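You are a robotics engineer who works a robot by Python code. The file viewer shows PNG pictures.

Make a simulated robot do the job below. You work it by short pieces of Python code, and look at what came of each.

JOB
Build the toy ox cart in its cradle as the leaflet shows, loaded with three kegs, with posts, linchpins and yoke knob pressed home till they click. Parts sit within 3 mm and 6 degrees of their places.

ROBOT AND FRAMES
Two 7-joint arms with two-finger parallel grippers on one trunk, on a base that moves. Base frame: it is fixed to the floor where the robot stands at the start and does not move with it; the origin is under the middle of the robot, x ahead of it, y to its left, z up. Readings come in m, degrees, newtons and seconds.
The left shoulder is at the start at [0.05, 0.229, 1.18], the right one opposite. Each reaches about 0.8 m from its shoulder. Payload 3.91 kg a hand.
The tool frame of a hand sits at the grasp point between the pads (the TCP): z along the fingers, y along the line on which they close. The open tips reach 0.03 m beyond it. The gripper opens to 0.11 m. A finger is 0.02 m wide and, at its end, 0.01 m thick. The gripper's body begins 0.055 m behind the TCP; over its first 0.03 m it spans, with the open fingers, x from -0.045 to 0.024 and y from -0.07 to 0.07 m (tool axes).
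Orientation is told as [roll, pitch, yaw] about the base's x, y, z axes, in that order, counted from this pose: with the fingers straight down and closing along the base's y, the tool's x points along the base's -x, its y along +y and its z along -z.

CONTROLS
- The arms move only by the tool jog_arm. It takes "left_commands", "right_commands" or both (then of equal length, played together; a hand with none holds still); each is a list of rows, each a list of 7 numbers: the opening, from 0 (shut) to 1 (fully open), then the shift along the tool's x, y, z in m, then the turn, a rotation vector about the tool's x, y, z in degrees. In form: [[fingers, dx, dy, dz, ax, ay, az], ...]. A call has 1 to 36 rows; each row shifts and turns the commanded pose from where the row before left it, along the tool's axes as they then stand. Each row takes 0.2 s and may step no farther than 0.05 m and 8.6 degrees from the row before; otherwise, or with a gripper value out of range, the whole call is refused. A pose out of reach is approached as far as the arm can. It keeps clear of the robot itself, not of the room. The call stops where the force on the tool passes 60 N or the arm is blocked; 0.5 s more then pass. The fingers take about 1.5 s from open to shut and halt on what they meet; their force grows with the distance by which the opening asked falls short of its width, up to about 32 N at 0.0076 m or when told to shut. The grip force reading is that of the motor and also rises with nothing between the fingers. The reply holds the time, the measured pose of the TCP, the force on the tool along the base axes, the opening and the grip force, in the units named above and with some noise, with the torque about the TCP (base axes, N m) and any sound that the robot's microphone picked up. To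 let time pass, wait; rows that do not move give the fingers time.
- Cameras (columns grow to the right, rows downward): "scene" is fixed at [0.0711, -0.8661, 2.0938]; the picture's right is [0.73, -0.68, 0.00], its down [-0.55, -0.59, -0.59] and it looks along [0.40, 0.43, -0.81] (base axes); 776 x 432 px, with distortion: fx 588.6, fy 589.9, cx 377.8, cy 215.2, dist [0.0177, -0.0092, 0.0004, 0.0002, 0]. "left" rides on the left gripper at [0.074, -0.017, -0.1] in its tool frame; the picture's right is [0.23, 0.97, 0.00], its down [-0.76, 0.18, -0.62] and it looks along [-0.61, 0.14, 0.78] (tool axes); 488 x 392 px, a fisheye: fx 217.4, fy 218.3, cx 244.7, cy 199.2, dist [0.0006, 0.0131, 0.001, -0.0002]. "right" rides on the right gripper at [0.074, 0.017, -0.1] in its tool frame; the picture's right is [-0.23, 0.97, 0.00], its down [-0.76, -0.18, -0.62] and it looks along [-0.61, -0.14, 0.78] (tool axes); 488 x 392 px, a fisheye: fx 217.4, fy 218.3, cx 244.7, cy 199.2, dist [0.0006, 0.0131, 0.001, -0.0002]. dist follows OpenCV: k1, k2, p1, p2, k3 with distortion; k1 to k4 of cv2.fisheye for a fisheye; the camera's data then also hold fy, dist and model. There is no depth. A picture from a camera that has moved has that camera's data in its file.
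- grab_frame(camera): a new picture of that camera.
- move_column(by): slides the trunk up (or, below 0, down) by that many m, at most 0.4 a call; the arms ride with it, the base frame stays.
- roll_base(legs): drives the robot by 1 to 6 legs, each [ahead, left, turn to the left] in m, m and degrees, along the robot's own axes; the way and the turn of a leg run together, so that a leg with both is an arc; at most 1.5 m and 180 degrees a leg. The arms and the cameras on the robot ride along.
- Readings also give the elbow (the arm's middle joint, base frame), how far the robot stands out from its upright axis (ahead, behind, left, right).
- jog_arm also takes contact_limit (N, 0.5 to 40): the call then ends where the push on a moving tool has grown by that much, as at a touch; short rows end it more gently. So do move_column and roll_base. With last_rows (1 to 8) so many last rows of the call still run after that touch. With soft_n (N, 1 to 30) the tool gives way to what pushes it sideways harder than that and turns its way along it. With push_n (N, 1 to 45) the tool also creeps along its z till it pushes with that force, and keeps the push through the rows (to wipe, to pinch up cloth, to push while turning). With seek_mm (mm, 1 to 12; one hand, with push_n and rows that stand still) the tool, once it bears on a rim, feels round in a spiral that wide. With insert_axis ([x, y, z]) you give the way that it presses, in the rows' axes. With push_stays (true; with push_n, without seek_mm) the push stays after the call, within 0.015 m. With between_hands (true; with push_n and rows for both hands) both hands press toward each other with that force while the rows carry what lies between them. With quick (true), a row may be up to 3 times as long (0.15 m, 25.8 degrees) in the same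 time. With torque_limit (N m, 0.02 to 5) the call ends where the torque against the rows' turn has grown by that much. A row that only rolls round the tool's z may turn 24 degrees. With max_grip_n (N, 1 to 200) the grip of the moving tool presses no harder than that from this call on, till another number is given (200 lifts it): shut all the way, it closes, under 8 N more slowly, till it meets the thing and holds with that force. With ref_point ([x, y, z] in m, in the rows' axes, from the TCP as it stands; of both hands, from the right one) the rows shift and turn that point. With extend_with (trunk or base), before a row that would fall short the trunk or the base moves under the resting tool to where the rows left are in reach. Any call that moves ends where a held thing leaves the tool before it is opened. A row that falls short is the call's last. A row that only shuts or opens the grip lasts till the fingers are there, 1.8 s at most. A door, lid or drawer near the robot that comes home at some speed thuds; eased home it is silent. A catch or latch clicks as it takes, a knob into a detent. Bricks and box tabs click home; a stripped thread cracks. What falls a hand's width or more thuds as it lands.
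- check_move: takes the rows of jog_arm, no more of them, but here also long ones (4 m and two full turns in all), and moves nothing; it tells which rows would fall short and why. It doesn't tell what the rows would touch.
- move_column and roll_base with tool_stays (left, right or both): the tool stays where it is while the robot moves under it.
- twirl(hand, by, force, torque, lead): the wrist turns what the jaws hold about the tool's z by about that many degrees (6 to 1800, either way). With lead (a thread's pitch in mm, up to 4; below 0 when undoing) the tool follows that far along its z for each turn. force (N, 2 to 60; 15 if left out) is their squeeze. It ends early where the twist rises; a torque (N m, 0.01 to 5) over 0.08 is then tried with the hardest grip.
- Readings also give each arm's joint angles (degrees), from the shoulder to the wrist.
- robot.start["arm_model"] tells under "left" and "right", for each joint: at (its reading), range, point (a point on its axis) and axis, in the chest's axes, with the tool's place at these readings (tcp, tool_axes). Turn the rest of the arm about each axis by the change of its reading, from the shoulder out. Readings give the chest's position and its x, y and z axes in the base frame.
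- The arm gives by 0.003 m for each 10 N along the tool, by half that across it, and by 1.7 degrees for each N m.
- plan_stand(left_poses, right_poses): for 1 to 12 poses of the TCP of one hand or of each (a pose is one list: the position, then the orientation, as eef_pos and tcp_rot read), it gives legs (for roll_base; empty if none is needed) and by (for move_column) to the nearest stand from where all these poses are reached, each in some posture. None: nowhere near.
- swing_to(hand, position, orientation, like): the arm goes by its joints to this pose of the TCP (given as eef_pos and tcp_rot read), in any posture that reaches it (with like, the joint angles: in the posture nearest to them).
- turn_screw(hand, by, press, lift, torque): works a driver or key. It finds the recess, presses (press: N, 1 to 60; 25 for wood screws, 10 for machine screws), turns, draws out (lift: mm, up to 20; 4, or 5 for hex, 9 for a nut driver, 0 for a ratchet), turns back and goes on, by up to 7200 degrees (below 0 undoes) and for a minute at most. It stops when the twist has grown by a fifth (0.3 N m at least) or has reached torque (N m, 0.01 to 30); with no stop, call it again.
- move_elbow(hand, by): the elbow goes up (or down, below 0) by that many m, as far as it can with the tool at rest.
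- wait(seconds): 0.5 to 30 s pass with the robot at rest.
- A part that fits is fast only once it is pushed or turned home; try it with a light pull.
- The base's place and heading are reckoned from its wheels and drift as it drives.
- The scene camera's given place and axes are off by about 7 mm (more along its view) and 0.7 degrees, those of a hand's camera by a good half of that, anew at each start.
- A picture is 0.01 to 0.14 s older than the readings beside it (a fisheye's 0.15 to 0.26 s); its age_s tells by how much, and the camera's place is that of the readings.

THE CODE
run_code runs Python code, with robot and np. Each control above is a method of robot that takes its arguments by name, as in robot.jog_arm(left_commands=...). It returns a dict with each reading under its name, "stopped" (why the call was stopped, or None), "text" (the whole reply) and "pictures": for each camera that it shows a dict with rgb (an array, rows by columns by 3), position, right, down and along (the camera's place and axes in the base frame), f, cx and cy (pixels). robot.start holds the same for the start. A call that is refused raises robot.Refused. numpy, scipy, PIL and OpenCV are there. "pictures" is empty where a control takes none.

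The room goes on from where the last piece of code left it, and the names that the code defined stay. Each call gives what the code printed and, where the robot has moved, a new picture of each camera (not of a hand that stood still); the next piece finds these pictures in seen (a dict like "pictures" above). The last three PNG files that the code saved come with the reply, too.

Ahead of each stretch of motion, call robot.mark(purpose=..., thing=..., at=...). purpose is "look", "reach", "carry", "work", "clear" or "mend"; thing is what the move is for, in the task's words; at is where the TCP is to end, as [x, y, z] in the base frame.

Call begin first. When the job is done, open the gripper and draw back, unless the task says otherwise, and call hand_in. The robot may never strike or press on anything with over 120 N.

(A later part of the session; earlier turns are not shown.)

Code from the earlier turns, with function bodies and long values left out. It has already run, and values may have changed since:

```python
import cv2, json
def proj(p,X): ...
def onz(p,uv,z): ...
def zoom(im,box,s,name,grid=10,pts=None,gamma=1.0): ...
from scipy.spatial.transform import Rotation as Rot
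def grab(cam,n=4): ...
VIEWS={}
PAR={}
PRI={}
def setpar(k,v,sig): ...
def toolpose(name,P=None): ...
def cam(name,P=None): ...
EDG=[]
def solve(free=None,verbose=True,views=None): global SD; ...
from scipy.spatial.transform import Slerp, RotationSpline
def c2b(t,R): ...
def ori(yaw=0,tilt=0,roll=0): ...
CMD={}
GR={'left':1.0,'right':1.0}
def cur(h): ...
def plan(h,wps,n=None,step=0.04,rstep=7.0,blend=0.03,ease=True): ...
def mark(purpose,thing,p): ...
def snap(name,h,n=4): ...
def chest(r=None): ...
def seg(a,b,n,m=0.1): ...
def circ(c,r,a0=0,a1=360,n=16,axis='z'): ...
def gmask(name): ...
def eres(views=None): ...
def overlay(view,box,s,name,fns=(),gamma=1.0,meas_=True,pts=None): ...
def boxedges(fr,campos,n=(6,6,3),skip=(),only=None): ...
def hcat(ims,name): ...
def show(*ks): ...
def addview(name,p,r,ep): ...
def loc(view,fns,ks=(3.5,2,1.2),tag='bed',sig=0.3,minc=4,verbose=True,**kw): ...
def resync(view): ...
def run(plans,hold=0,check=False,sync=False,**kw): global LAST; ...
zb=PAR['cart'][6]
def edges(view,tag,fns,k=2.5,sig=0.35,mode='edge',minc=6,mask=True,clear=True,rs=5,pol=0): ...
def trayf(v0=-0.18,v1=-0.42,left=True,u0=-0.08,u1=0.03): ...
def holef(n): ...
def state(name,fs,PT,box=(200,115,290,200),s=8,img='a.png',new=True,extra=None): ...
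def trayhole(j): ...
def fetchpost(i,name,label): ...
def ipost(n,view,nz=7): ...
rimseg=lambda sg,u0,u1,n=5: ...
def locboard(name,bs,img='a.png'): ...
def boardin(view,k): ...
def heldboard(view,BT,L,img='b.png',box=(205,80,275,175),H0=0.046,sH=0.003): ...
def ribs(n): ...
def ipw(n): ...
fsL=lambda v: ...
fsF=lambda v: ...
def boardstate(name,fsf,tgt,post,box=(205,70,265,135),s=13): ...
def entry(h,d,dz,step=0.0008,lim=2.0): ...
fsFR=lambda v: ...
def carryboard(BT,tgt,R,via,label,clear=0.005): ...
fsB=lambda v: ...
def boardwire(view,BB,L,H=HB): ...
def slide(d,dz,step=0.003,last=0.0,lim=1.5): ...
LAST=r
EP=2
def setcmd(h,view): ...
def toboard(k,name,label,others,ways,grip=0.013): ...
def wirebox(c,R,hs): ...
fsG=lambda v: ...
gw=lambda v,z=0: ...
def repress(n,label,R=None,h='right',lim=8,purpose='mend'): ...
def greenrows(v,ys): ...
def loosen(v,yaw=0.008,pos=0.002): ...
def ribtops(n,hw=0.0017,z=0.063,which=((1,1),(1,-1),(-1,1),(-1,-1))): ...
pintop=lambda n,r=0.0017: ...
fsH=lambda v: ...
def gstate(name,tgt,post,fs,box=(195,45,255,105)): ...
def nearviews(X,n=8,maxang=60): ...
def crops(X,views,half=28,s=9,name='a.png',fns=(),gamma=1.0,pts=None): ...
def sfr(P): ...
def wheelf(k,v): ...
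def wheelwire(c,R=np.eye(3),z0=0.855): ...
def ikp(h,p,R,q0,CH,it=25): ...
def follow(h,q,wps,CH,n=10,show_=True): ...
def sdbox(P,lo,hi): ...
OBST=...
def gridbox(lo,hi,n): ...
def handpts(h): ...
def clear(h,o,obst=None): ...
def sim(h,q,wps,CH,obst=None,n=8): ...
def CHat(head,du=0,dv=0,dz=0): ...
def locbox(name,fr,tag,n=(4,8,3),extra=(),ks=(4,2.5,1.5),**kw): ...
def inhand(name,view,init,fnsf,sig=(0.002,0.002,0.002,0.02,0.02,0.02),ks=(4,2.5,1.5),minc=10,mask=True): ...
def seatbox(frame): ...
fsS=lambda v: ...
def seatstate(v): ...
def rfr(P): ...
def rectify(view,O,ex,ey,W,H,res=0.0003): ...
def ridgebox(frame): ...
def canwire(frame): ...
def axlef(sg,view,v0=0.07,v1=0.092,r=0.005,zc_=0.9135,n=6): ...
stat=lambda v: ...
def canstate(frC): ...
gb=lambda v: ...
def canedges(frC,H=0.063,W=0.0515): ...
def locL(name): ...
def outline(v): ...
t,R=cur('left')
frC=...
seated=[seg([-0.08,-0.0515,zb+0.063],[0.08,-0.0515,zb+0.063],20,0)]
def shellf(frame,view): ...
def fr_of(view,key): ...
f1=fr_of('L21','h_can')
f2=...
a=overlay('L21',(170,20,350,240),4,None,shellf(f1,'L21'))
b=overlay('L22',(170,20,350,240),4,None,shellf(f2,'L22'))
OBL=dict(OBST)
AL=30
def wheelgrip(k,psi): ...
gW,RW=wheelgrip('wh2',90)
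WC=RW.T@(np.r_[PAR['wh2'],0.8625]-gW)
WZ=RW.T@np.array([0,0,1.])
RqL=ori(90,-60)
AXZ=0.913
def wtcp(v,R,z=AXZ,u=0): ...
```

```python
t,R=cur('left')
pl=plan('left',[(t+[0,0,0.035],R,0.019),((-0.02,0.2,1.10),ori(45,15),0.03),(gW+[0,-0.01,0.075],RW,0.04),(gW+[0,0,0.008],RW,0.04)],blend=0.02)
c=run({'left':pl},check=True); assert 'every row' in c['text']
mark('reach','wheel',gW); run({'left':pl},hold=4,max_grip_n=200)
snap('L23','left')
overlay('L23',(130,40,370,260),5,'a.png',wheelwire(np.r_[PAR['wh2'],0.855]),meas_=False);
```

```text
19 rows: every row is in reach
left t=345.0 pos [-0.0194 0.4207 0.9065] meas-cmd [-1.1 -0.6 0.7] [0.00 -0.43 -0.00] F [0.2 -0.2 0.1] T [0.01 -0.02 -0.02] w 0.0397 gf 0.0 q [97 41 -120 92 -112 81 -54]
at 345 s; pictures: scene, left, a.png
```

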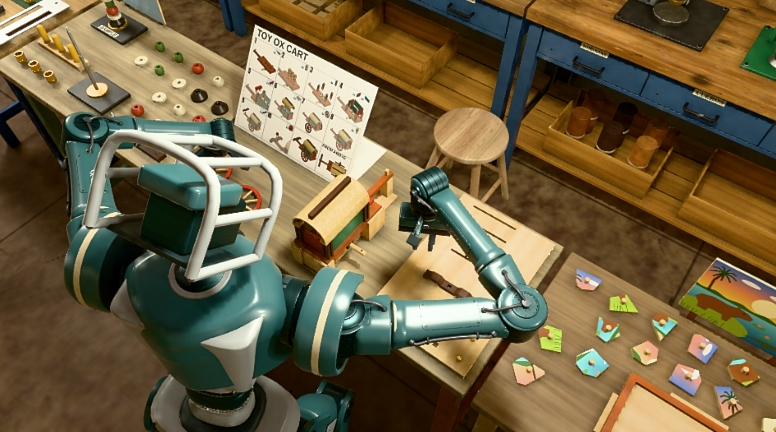

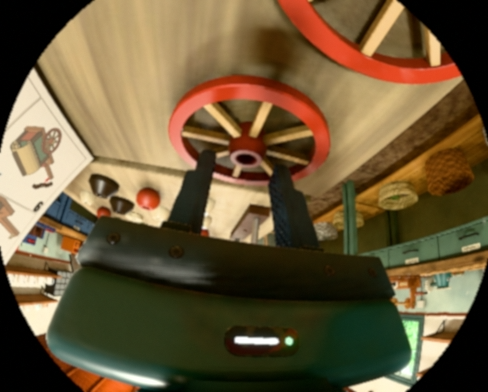

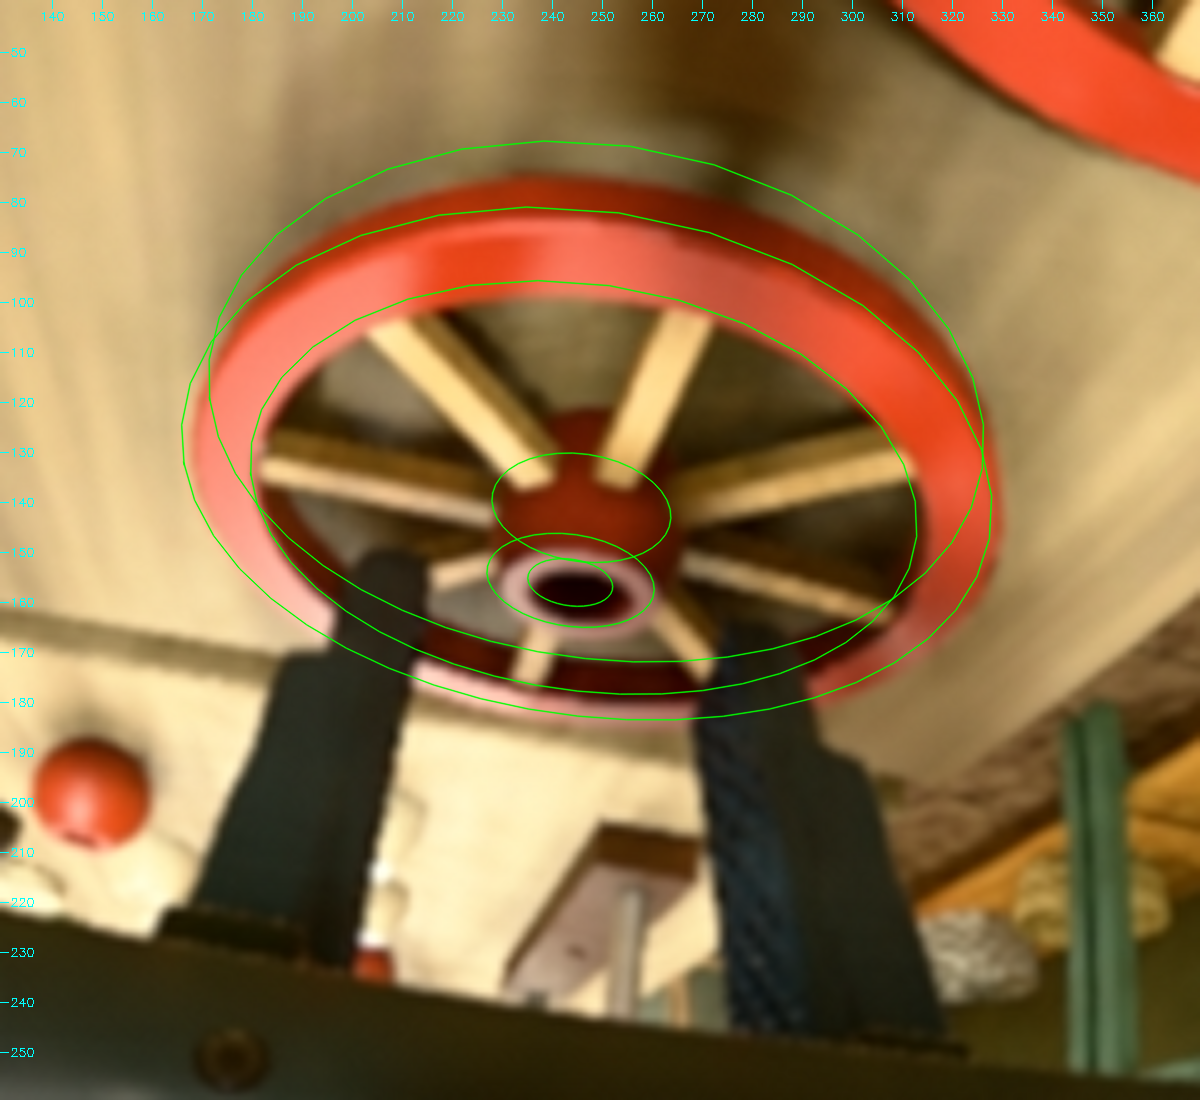

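```python
# R out, R in, rim half thickness, hub half length, hub face r, bore mouth r
setpar('W',[0.0577,0.0476,0.0036,0.0135,0.0105,0.0075],[0.0002,0.0005,0.001,0.0015,0.001,0.001])
def wheelfeat(frame,view,hub=True):
    t,R=frame(PAR); c=R.T@(cam(view)['position']-t); a=np.degrees(np.arctan2(c[1],c[0]))
    def F(ri,zi,sz,a0,a1,n):
        def f(P):
            t,R=frame(P); return circ([0,0,sz*P['W'][zi]],P['W'][ri],a+a0,a+a1,n)@R.T+t
        return f
    out=[F(0,2,-1,-62,62,20),F(0,2,1,-50,50,12),F(1,2,1,-62,62,18),F(0,2,1,80,180,16),F(0,2,1,-180,-80,16),F(1,2,1,85,130,8),F(1,2,1,-130,-85,8)]
    if hub: out+=[F(4,3,1,0,360,14),F(5,3,1,0,360,12)]
    return out
def wheelwire2(frame):
    t,R=frame(PAR); W=PAR['W']; cc=lambda r,z:circ([0,0,z],r,-5,365,48)@R.T+t
    return [cc(W[0],W[2]),cc(W[1],W[2]),cc(W[0],-W[2]),cc(W[4],W[3]),cc(W[5],W[3])]
setpar('w2',[-0.0183,0.4295,0.8635,0,0,0],[0.004,0.004,0.003,0.01,0.01,1e-5])
fw=lambda P:(P['w2'][:3],Rot.from_rotvec(P['w2'][3:]).as_matrix())
for kk in (5,3,2,1.3):
    edges('L23','w',wheelfeat(fw,'L23',hub=kk<4),k=kk,sig=0.4,minc=8); solve(free=['w2','W'],views=['L23'],verbose=kk==1.3)
overlay('L23',(155,60,340,200),7,'a.png',wheelwire2(fw)); eres(['L23'])
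```

```text
cost 37.1 n 112
w2 [-0.0202  0.43    0.8647  0.002  -0.0068  0.    ] sd [0.1 0.4 0.4 2.  1.8 0. ]
W [0.0577 0.0477 0.0041 0.0126 0.0112 0.0069] sd [0.2 0.2 0.1 0.1 0.1 0.1]
L23 w 100 med 0.18 |
at 345 s; pictures: a.png
```

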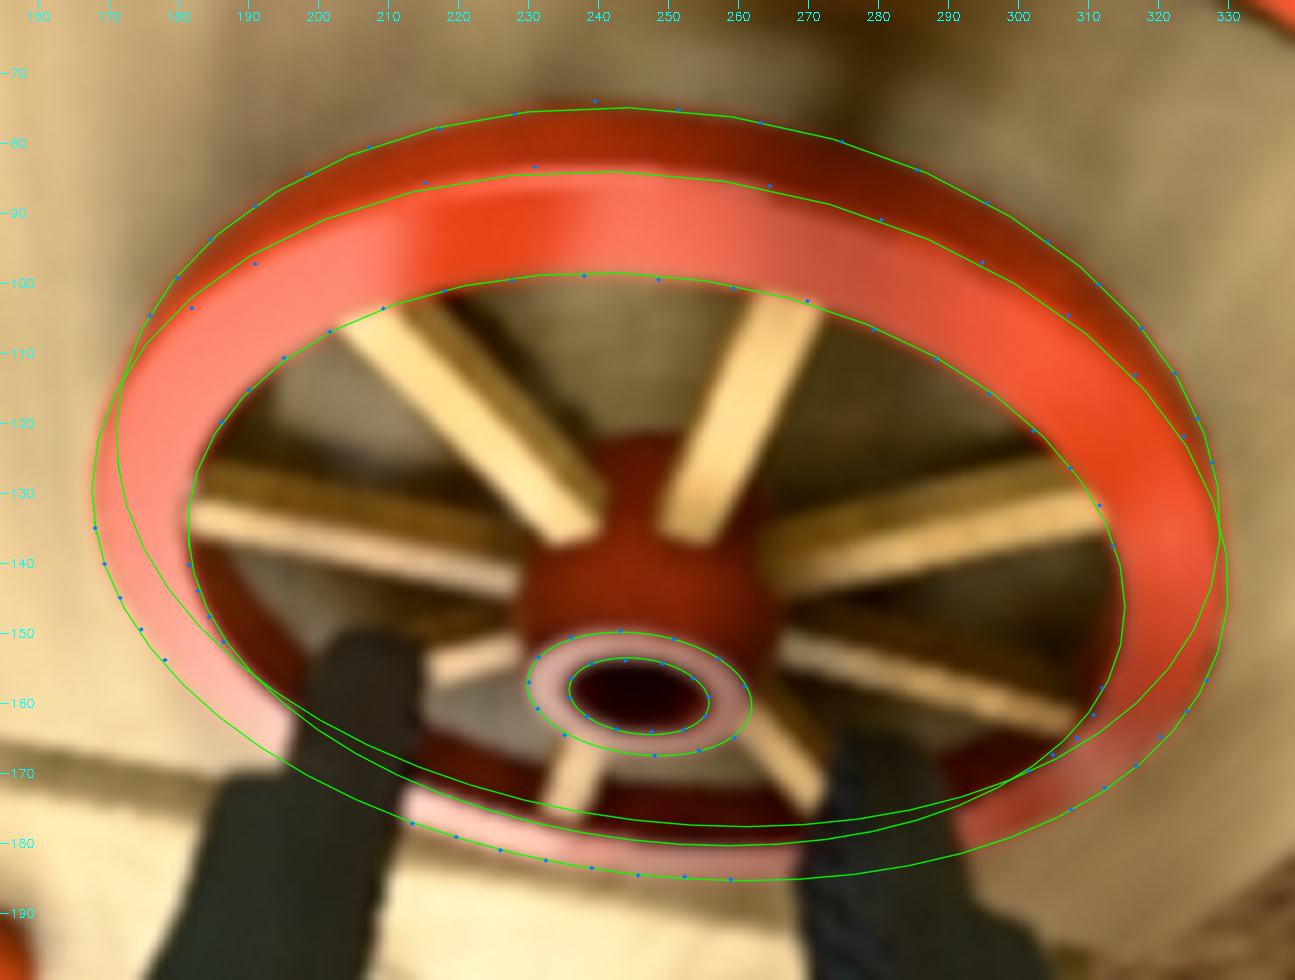

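```python
setpar('W',PAR['W'],1e-5)
resync('L23'); t,R=cur('left'); g=PAR['w2'][:3]+[0,-0.0082,0.0348]; print(t,g)
r=run({'left':[(g+[0,0,z],R,GR['left']*s) for z,s in ((0.004,1),(0.002,0.95),(0.001,0.9),(0,0.85))]},hold=1,contact_limit=2)
t,R=cur('left')
r=run({'left':[(t,R,0.0)]},hold=2,max_grip_n=28)
snap('L24','left')
def wheelin(name,view,init,sig=(0.003,0.002,0.003,0.05,0.05,0.05),ks=(4,2.5,1.5)):
    f=inhand(name,view,init,lambda f:wheelfeat(f,view),sig=sig,ks=ks,minc=8)
    x=PAR[name]; z=Rot.from_rotvec(x[3:]).as_matrix()[:,2]
    print('centre',np.round(x[:3]*1000,1),'axis tilt in xz',np.round(np.degrees(np.arctan2(-z[0],-z[2])),2),'side',np.round(np.degrees(np.arcsin(z[1])),2))
    overlay(view,(150,50,350,210),6,'a.png',wheelwire2(f)); return f
t_,R_=toolpose('L24'); RW0=Rot.from_matrix(ori(0,AL).T).as_rotvec()
print(RW0, R_.T@(PAR['w2'][:3]-t_))
fW=wheelin('h_w2','L24',np.r_[R_.T@(PAR['w2'][:3]-t_),RW0])
```

```text
[-0.0196  0.4205  0.9061] [-0.0202  0.4218  0.8995]
left t=346.2 pos [-0.0195 0.4212 0.8994] meas-cmd [0.6 -0.6 -0.1] [-0.20 0.00 -0.05] F [0.1 0.3 0.0] T [0.00 0.02 0.03] w 0.034 gf 0.1 q [96 41 -120 91 -112 80 -54]
left t=347.5 pos [-0.0199 0.4219 0.8997] meas-cmd [0.2 0.1 0.2] [-0.10 -0.00 0.05] F [-0.1 -0.3 1.3] T [-0.01 -0.01 0.01] w 0.0 gf 17.2 q [96 41 -120 91 -112 80 -54]
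   ['stopped in row 1 (left hand): the held thing left the tool; the commanded pose is now the measured one']
[-0.    -2.618 -0.   ] [0.0099 0.0006 0.0344]
L24 h_w2 16 med 0.61 | 
h_w2 [10.7 -1.5 32. ] [   0.68 -149.08    1.96] sd [0.3 0.2 0.5] [2.54 0.43 0.86]
centre [10.7 -1.5 32. ] axis tilt in xz 30.91 side -1.53
at 347 s; pictures: scene, left, a.png
```

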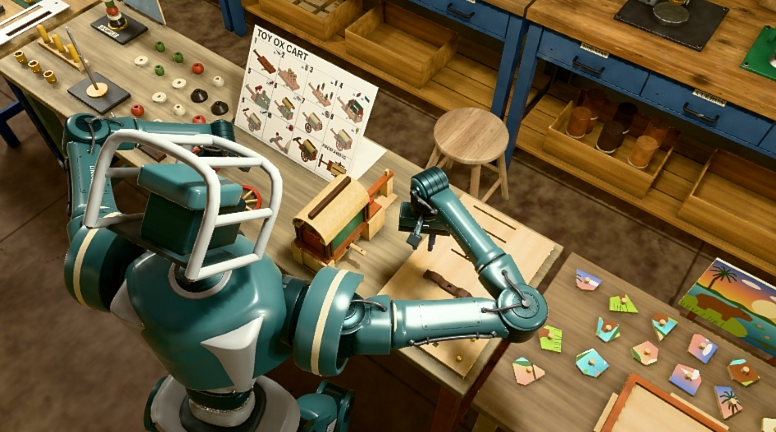

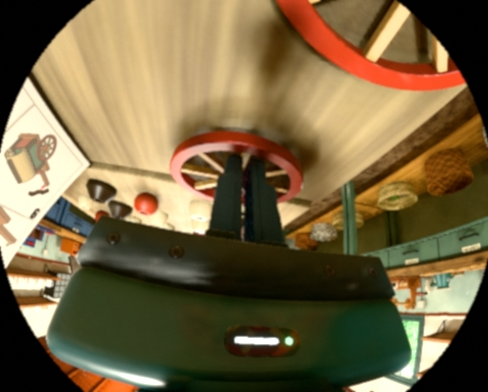

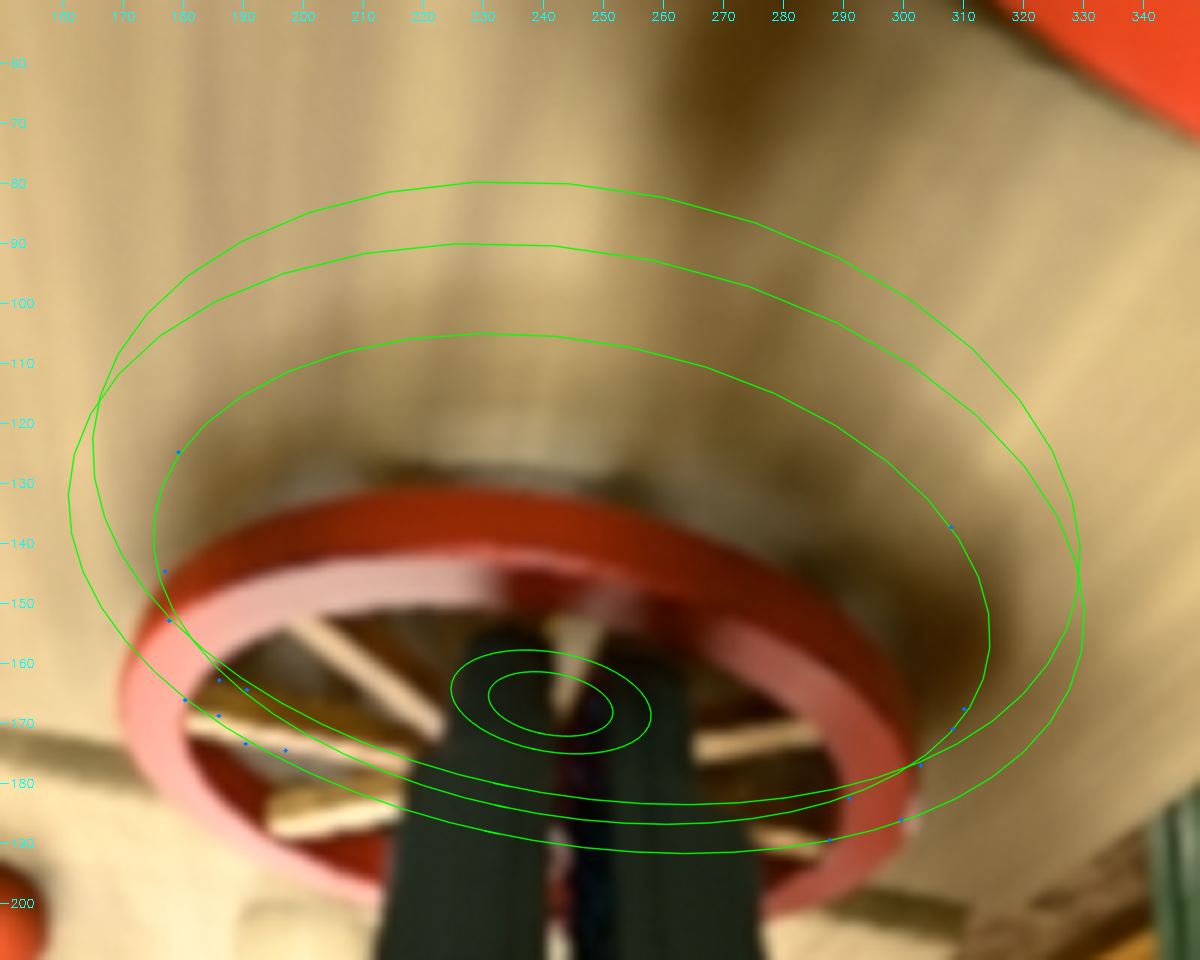

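```python
EDG[:]=[x for x in EDG if x[0]!='L24']
setpar('w2',[-0.014,0.465,0.8647,0,0,0],[0.01,0.02,0.002,0.15,0.15,1e-5])
P3=onz(cam('L24'),[(169,165),(303,179),(228,141)],0.8688); print(P3)
A_=np.c_[2*P3[:,:2],np.ones(3)]; s_=np.linalg.solve(A_,(P3[:,:2]**2).sum(1)); print(s_[:2],np.sqrt(s_[2]+s_[0]**2+s_[1]**2))
PAR['w2'][:2]=[s_[0],P3[2,1]+0.0577]
for kk in (8,5,3,2,1.3):
    edges('L24','w',wheelfeat(fw,'L24',hub=False),k=kk,sig=0.4,minc=8); solve(free=['w2'],views=['L24'],verbose=kk==1.3)
overlay('L24',(155,100,340,220),7,'a.png',wheelwire2(fw)); eres(['L24'])
print('table end',onz(cam('L24'),[(100,160),(160,171)],0.852))
addview('S10',grab('scene'),None,EP); crops([-0.02,0.46,0.87],['S10'],half=60,s=7,name='b.png',fns=wheelwire2(fw))
```

```text
[[ 0.0386  0.4639  0.8688]
 [-0.0694  0.4439  0.8688]
 [-0.0056  0.4167  0.8688]]
[-0.0191  0.4736] 0.058455712888445435
cost 42.1 n 67
w2 [-0.0187  0.4722  0.8654 -0.0058 -0.006  -0.    ] sd [0.1 0.3 0.2 3.6 2.3 0. ]
L24 w 61 med 0.23 | 
table end [[0.1358 0.5115 0.852 ]
 [0.0597 0.5137 0.852 ]]
S10 141 104 |
at 347 s; pictures: a.png, b.png
```

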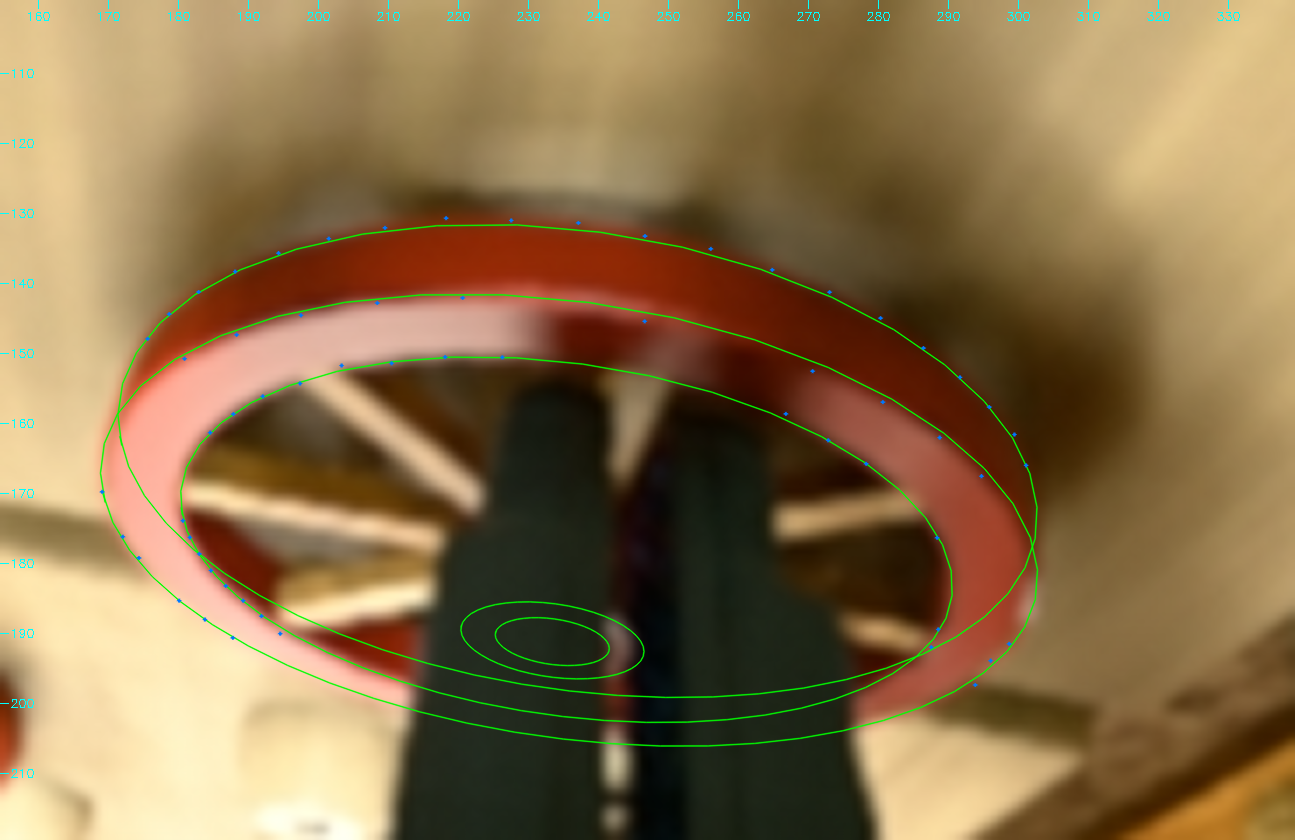

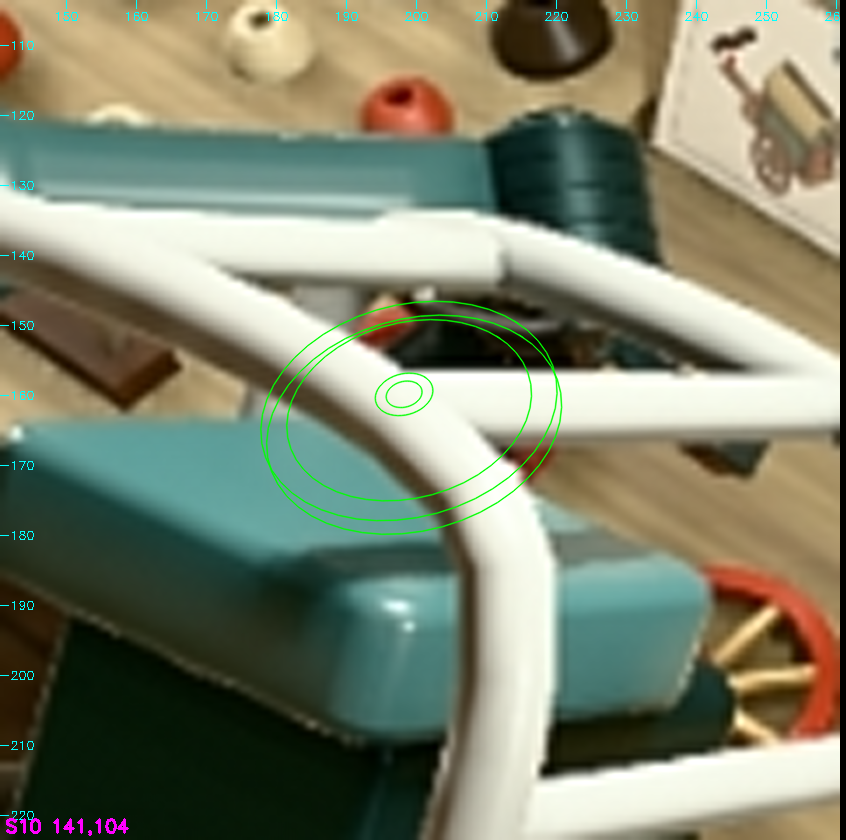

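```python
def spokes(view,c,z=0.0029):
    im=VIEWS[view]['p']['rgb'].astype(np.float32); best=[]
    if 'mask' not in VIEWS[view]: VIEWS[view]['mask']=gmask(view)
    for a in np.arange(0,45,0.5):
        t=np.radians(a+45*np.arange(8))[:,None]; r=np.linspace(0.022,0.045,8)[None]
        sc=0
        for off,w in ((0,1),(0.0015,1),(-0.0015,1),(0.0045,-1.5),(-0.0045,-1.5)):
            X=np.stack([c[0]+r*np.cos(t)-off*np.sin(t),c[1]+r*np.sin(t)+off*np.cos(t),0*r*t+c[2]+z],-1).reshape(-1,3); uv=proj(cam(view),X).astype(np.float32)
            sc+=w*cv2.remap(im[...,1],uv[None,:,0],uv[None,:,1],cv2.INTER_LINEAR).mean()
        best.append((sc,a))
    return max(best)[1]
s2=spokes('L24',PAR['w2'][:3]); print('wheel2 spokes',s2, 'before',spokes('L23',[-0.0202,0.43,0.8647]))
print('wheel1 spokes',[spokes(v,np.r_[PAR['wh1'],0.864]) for v in ('L11','L14','L2','R69')])
def rimgrip(c,gam,side,depth=0.030-0.0075):
    # grip at azimuth gam; tool yaw gam+90*side
    d=np.array([np.cos(np.radians(gam)),np.sin(np.radians(gam)),0]); return np.array(c)+d*0.0522+[0,0,depth],ori(gam+90*side)
def placepose(g,R,c,sg,phi,v):
    # wheel normal to sg*v, grip point at angle phi from the top towards +u
    wc=R.T@(np.array(c)-g); n=R.T@np.array([0,0,1.]); rad=-wc+n*(wc@n); rad/=np.linalg.norm(rad)
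    Nn=np.array([0,sg,0.]); Rd=np.array([np.sin(np.radians(phi)),0,np.cos(np.radians(phi))])
    Rq=np.c_[Nn,Rd,np.cross(Nn,Rd)]@np.c_[n,rad,np.cross(n,rad)].T
    return np.array([0,sg*v,AXZ])-Rq@wc,Rq
c2=PAR['w2'][:3].copy(); qL0=np.array(LAST['left_joint angles'])
for gam in (s2+22.5-135,s2+22.5-90):
  for side in (1,-1):
    g,R=rimgrip(c2,gam,side); print('gam',gam,'side',side,'yaw',gam+90*side)
    for phi in (0,):
        P=lambda v,dz=0:(placepose(g,R,c2,1,phi,v)[0]+[0,0,dz],placepose(g,R,c2,1,phi,v)[1])
        Rm=Slerp([0,1],Rot.from_matrix([R,P(0.1)[1]]))([0.5])[0].as_matrix()
        sim('left',qL0,[(g+[0,0,0.04],R),(g,R,'grip'),(g+[0,0,0.06],R),((0,0.3,1.02),Rm),P(0.15,0.02),P(0.068)+('place',)],chest(),OBL)
```

```text
wheel2 spokes 43.0 before 43.0
wheel1 spokes [np.float64(1.5), np.float64(1.5), np.float64(1.5), np.float64(1.5)]
gam -69.5 side 1 yaw 20.5
           [-0.     0.423  0.928] [  96   45 -112   76  -81   75 -152] err 0.000 clr 0.054 cam/wheel1 elb [-0.29  0.44  1.19] J2max 47
grip       [-0.     0.423  0.888] [  92   44 -113   74  -82   70 -152] err 0.000 clr 0.066 body/wheel1 elb [-0.28  0.44  1.18] J2max 45
           [-0.     0.423  0.948] [  98   46 -111   77  -81   77 -152] err 0.000 clr 0.073 body/wheel1 elb [-0.29  0.44  1.2 ] J2max 45
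           [0.   0.3  1.02] [  90   51  -94   79  -44   77 -167] err 0.000 clr 0.136 body/leaflet elb [-0.31  0.45  1.17] J2max 50
           [-0.     0.172  0.985] [  36   23  -28   74  -55   92 -171] err 0.000 clr 0.038 body/wheel1 elb [-0.3   0.34  0.95] J2max 50
place      [-0.     0.09   0.965] [  32   17  -33   80  -61   83 -170] err 0.000 clr 0.026 fore/wheel1 elb [-0.3   0.31  0.93] J2max 22
gam -69.5 side -1 yaw -159.5
           [-0.     0.423  0.928] [  91   47 -103   76  -86   78   29] err 0.000 clr 0.056 cam/wheel1 elb [-0.29  0.45  1.18] J2max 46
grip       [-0.     0.423  0.888] [  87   45 -104   74  -87   74   28] err 0.000 clr 0.066 body/wheel1 elb [-0.29  0.44  1.16] J2max 46
           [-0.     0.423  0.948] [  93   47 -102   77  -85   81   29] err 0.000 clr 0.073 body/wheel1 elb [-0.3   0.45  1.18] J2max 47
           [0.   0.3  1.02] [ 85  51 -86  79 -49  80  15] err 0.000 clr 0.105 cam/leaflet elb [-0.31  0.45  1.16] J2max 50
           [0.    0.172 0.985] [ 59  39 -74  74 -19  77 -11] err 0.000 clr 0.038 body/wheel1 elb [-0.29  0.41  1.05] J2max 50
place      [0.    0.09  0.965] [ 56  33 -76  80 -22  65 -12] err 0.000 clr 0.030 body/wheel1 elb [-0.27  0.39  1.03] J2max 38
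gam -24.5 side 1 yaw 65.5
           [0.029 0.451 0.928] [  93   40 -107   62  -81   77 -115] err 0.000 clr 0.055 cam/wheel1 elb [-0.26  0.43  1.18] J2max 43
grip       [0.029 0.451 0.888] [  88   39 -108   59  -81   73 -116] err 0.000 clr 0.087 cam/wheel1 elb [-0.26  0.42  1.16] J2max 39
           [0.029 0.451 0.948] [  95   41 -107   62  -80   79 -115] err 0.000 clr 0.089 body/leaflet elb [-0.27  0.43  1.19] J2max 40
           [0.   0.3  1.02] [  85   56  -88   87  -49   67 -141] err 0.000 clr 0.095 body/leaflet elb [-0.34  0.46  1.16] J2max 56
           [0.    0.172 0.985] [  36   23  -28   74  -55   92 -171] err 0.000 clr 0.038 body/wheel1 elb [-0.3   0.34  0.95] J2max 55
place      [0.    0.09  0.965] [  32   17  -33   80  -61   83 -170] err 0.000 clr 0.026 fore/wheel1 elb [-0.3   0.31  0.93] J2max 22
gam -24.5 side -1 yaw -114.5
           [0.029 0.451 0.928] [  89   41 -101   62  -85   80   65] err 0.000 clr 0.057 cam/wheel1 elb [-0.27  0.43  1.17] J2max 40
grip       [0.029 0.451 0.888] [  85   39 -101   59  -86   76   65] err 0.000 clr 0.087 body/wheel1 elb [-0.26  0.43  1.15] J2max 40
           [0.029 0.451 0.948] [  91   41 -100   62  -85   82   66] err 0.000 clr 0.093 body/wheel1 elb [-0.27  0.43  1.18] J2max 41
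           [0.   0.3  1.02] [ 81  56 -81  88 -53  70  41] err 0.000 clr 0.105 body/leaflet elb [-0.34  0.46  1.15] J2max 56
           [0.    0.172 0.985] [ 55  38 -68  74 -24  78  -8] err 0.000 clr 0.038 body/wheel1 elb [-0.29  0.41  1.04] J2max 55
place      [0.    0.09  0.965] [ 52  32 -70  80 -27  67  -8] err 0.000 clr 0.030 body/wheel1 elb [-0.28  0.38  1.01] J2max 37
at 347 s; pictures: none, as the robot has not moved
```

```python
def spokegrip(c,psi,r0=0.0365,dz=-0.0055):
    R=ori(psi,AL); h=np.array([np.cos(np.radians(psi)),np.sin(np.radians(psi)),0])
    corner=np.array(c)-h*r0+[0,0,dz]
    return corner-R@[0.0096,0,0.030],R
g,R=spokegrip(PAR['w2'][:3],s2+45); print(g)
setcmd('left','L24'); CMD['left']=(CMD['left'][0],c2b(np.zeros(3),ori(90,AL))[1]); t,R0_=cur('left'); print(t)
mark('mend','wheel',g)
w=0.0125/0.11
run({'left':[(t+[0,0.001,0.002],R0_,0.0),(np.r_[g[:2]-[0,0.003],t[2]+0.003],R,w)]},hold=3,max_grip_n=200)
snap('L25','left')
for kk in (4,2,1.3):
    edges('L25','w',wheelfeat(fw,'L25',hub=False),k=kk,sig=0.4,minc=8); solve(free=['w2'],views=['L25'],verbose=False)
show('w2'); s2=spokes('L25',PAR['w2'][:3]); print(s2)
def spokewire(c,a): 
    d=np.array([np.cos(np.radians(a)),np.sin(np.radians(a)),0]); n=np.array([-d[1],d[0],0])
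    return [seg(c+d*0.013+s*n*0.0028+[0,0,0.0029],c+d*0.0477+s*n*0.0028+[0,0,0.0029],5,0) for s in (1,-1)]
overlay('L25',(155,100,340,220),7,'a.png',wheelwire2(fw)+sum([spokewire(PAR['w2'][:3],s2+45*k) for k in range(8)],[]),meas_=False)
g,R=spokegrip(PAR['w2'][:3],s2+45); print('to go',(g-toolpose('L25')[0])*1000)
```

```text
[-0.0202  0.429   0.8907]
[-0.0195  0.4214  0.8994]
left t=348.6 pos [-0.0216 0.4263 0.9001] meas-cmd [-1.4 0.3 -2.3] [-0.10 0.00 0.35] F [0.0 0.4 -0.1] T [-0.02 0.02 0.01] w 0.013 gf 0.0 q [97 42 -120 92 -113 79 -56]
w2 [-0.0193  0.4723  0.8639 -0.002  -0.0062  0.    ] sd [0.1 0.3 0.2 3.2 2.2 0. ]
43.5
to go [  0.2499   2.5029 -11.1678]
at 349 s; pictures: scene, left, a.png
```

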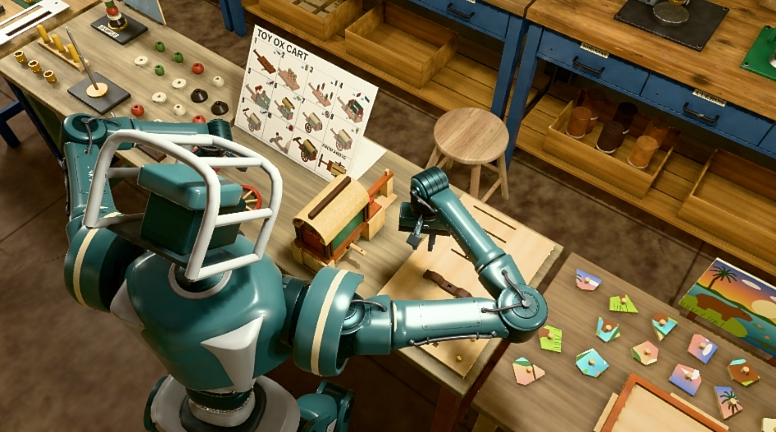

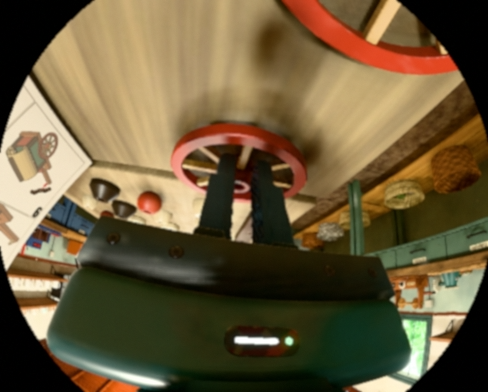

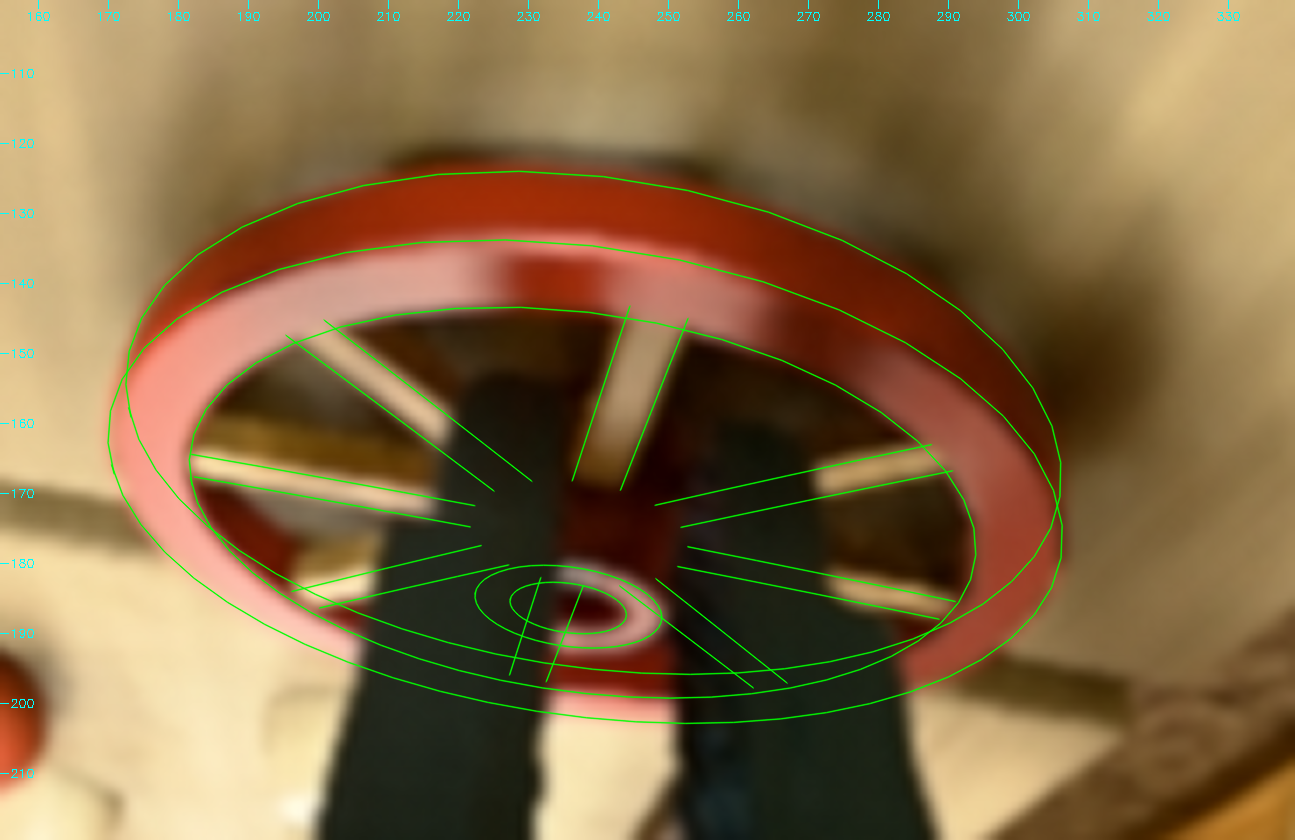

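```python
resync('L25'); t,R0_=cur('left')
r=run({'left':[(t+(g-t)*[min(1,2*a),min(1,2*a),a],R0_,GR['left']) for a in (0.2,0.4,0.6,0.75,0.88,1.0)]},hold=1,contact_limit=1.5)
if not r['stopped']:
    t,R=cur('left'); r=run({'left':[(t,R,0.0)]},hold=2,max_grip_n=28)
snap('L26','left')
def wheelin(name,view,init,sig=(0.003,0.002,0.003,0.05,0.05,0.05),ks=(4,2.5,1.5)):
    f=inhand(name,view,init,lambda f:wheelfeat(f,view,hub=False),sig=sig,ks=ks,minc=8)
    x=PAR[name]; z=Rot.from_rotvec(x[3:]).as_matrix()[:,2]
    print('centre',np.round(x[:3]*1000,1),'axis tilt in xz',np.round(np.degrees(np.arctan2(-z[0],-z[2])),2),'side',np.round(np.degrees(np.arcsin(z[1])),2))
    overlay(view,(150,80,350,230),6,'a.png',wheelwire2(f)); return f
t_,R_=toolpose('L26')
fW=wheelin('h_w2','L26',np.r_[R_.T@(PAR['w2'][:3]-t_),RW0])
```

```text
left t=350.2 pos [-0.0210 0.4299 0.8913] meas-cmd [-0.6 0.7 2.2] [-0.10 0.00 0.35] F [-0.0 -0.1 0.5] T [-0.00 -0.02 0.01] w 0.013 gf 0.1 q [96 42 -120 91 -113 78 -56]
left t=351.4 pos [-0.0210 0.4297 0.8912] meas-cmd [-0.5 0.6 2.1] [-0.10 0.09 0.40] F [-0.1 -0.0 0.1] T [0.03 -0.00 0.02] w 0.0041 gf 30.7 q [96 42 -120 91 -113 78 -56]
L26 h_w2 58 med 0.35 | 
h_w2 [-24.7  -0.2  44.6] [  -0.6  -149.59   -0.57] sd [0.2 0.1 0.3] [2.15 0.22 0.65]
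centre [-24.7  -0.2  44.6] axis tilt in xz 30.41 side 0.53
at 351 s; pictures: scene, left, a.png
```

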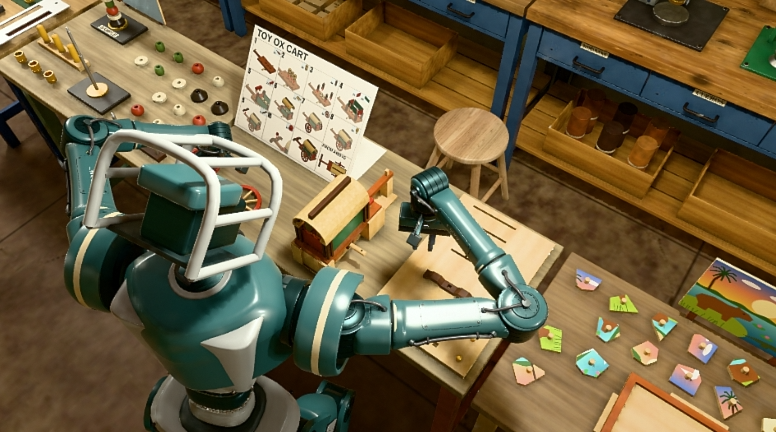

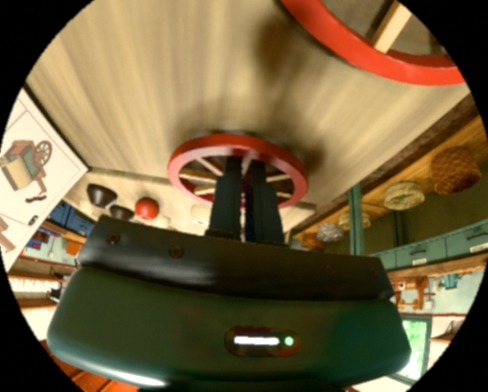

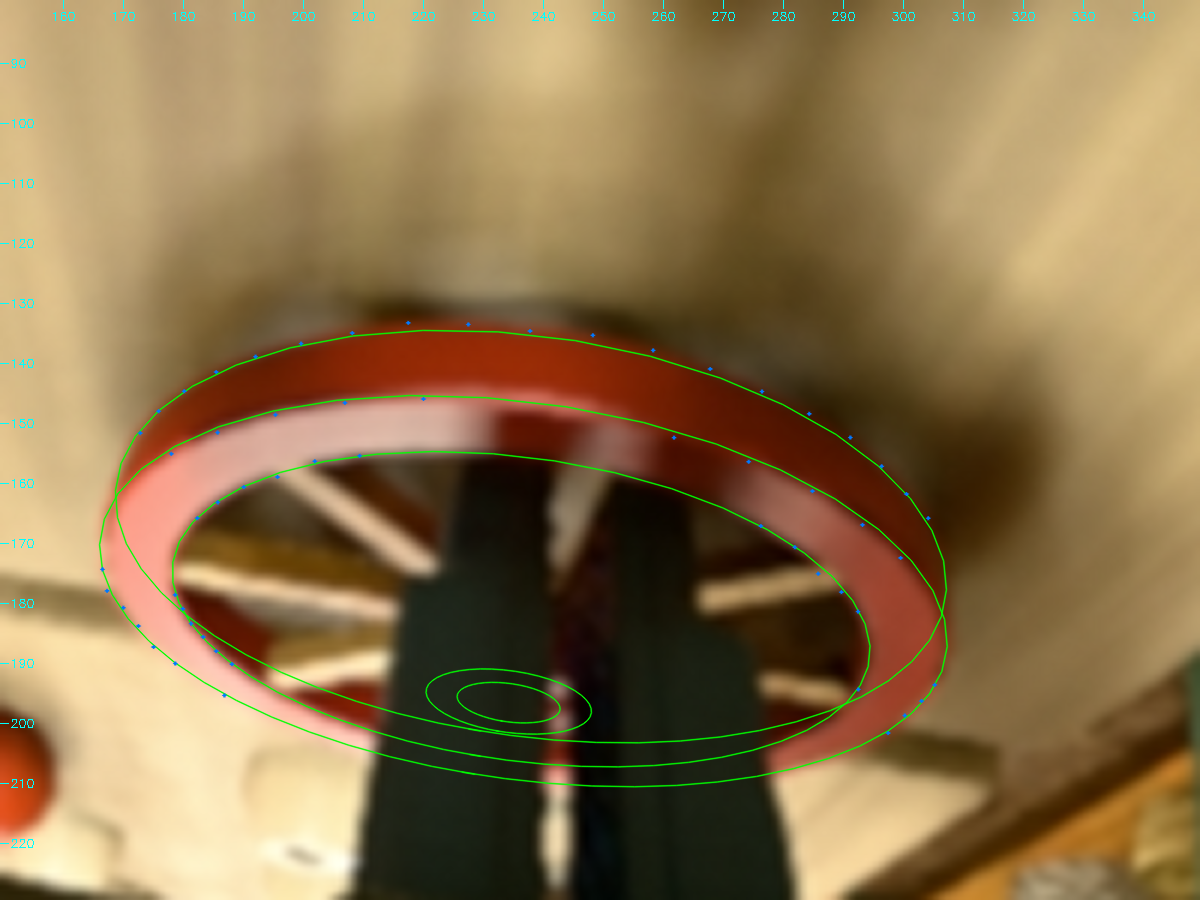

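```python
setcmd('left','L26'); CMD['left']=(CMD['left'][0],c2b(np.zeros(3),ori(88,AL))[1]); t,R=cur('left')
WC=PAR['h_w2'][:3].copy()
RqL=ori(90,-60); Rm=ori(90,-20)
pl=plan('left',[(t+[0,0,0.075],R),(wtcp(0.32,Rm,0.975),Rm),(wtcp(0.17,RqL,0.95),RqL),(wtcp(0.135,RqL,0.916),RqL),(wtcp(0.121,RqL),RqL)],blend=0.02)
q=np.array(LAST['left_joint angles']); cl=[];low=[]
for p,R_,_ in pl:
    q,err,P=ikp('left',p,R_,q,chest()); cl.append(clear('left',(p,R_,q,err,P),OBL)); Ww=circ([0,0,0],0.058,n=24)@(R_@Rot.from_rotvec(PAR['h_w2'][3:]).as_matrix()).T+p+R_@WC
    low.append(min(float(sdbox(Ww,*OBL[k]).min()) for k in ('wheel1','table','leaflet')))
print(min(cl),np.round(low,3),np.round(q))
c=run({'left':pl},check=True); assert 'every row' in c['text']
mark('carry','wheel',wtcp(0.068,RqL)); run({'left':pl},hold=4)
snap('L27','left')
fW=wheelin('h_w2','L27',PAR['h_w2'].copy())
zoom(VIEWS['L27']['p'],(90,20,410,260),4.2,'b.png',20,gamma=0.7);
```

```text
(0.048349426309815785, 'cam', 'wheel1') [0.026 0.052 0.085 0.084 0.081 0.078 0.077 0.076 0.067 0.055 0.046 0.037
 0.029 0.023 0.03  0.04  0.021 0.007 0.004] [ 75.  40. -90.  86. -40.  62. -86.]
19 rows: every row is in reach
left t=356.1 pos [-0.0024 0.1482 0.9592] meas-cmd [-2.2 0.9 2.5] [-0.30 0.10 0.07] F [0.1 -0.1 -0.6] T [-0.00 0.03 0.04] w 0.0041 gf 31.1 q [74 40 -88 87 -41 62 -85]
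L27 h_w2 56 med 0.26 | 
h_w2 [-24.5  -0.   45. ] [   0.46 -149.78   -0.64] sd [0.2 0.1 0.3] [2.11 0.19 0.64]
centre [-24.5  -0.   45. ] axis tilt in xz 30.22 side 0.37
at 356 s; pictures: scene, left, a.png, b.png
```

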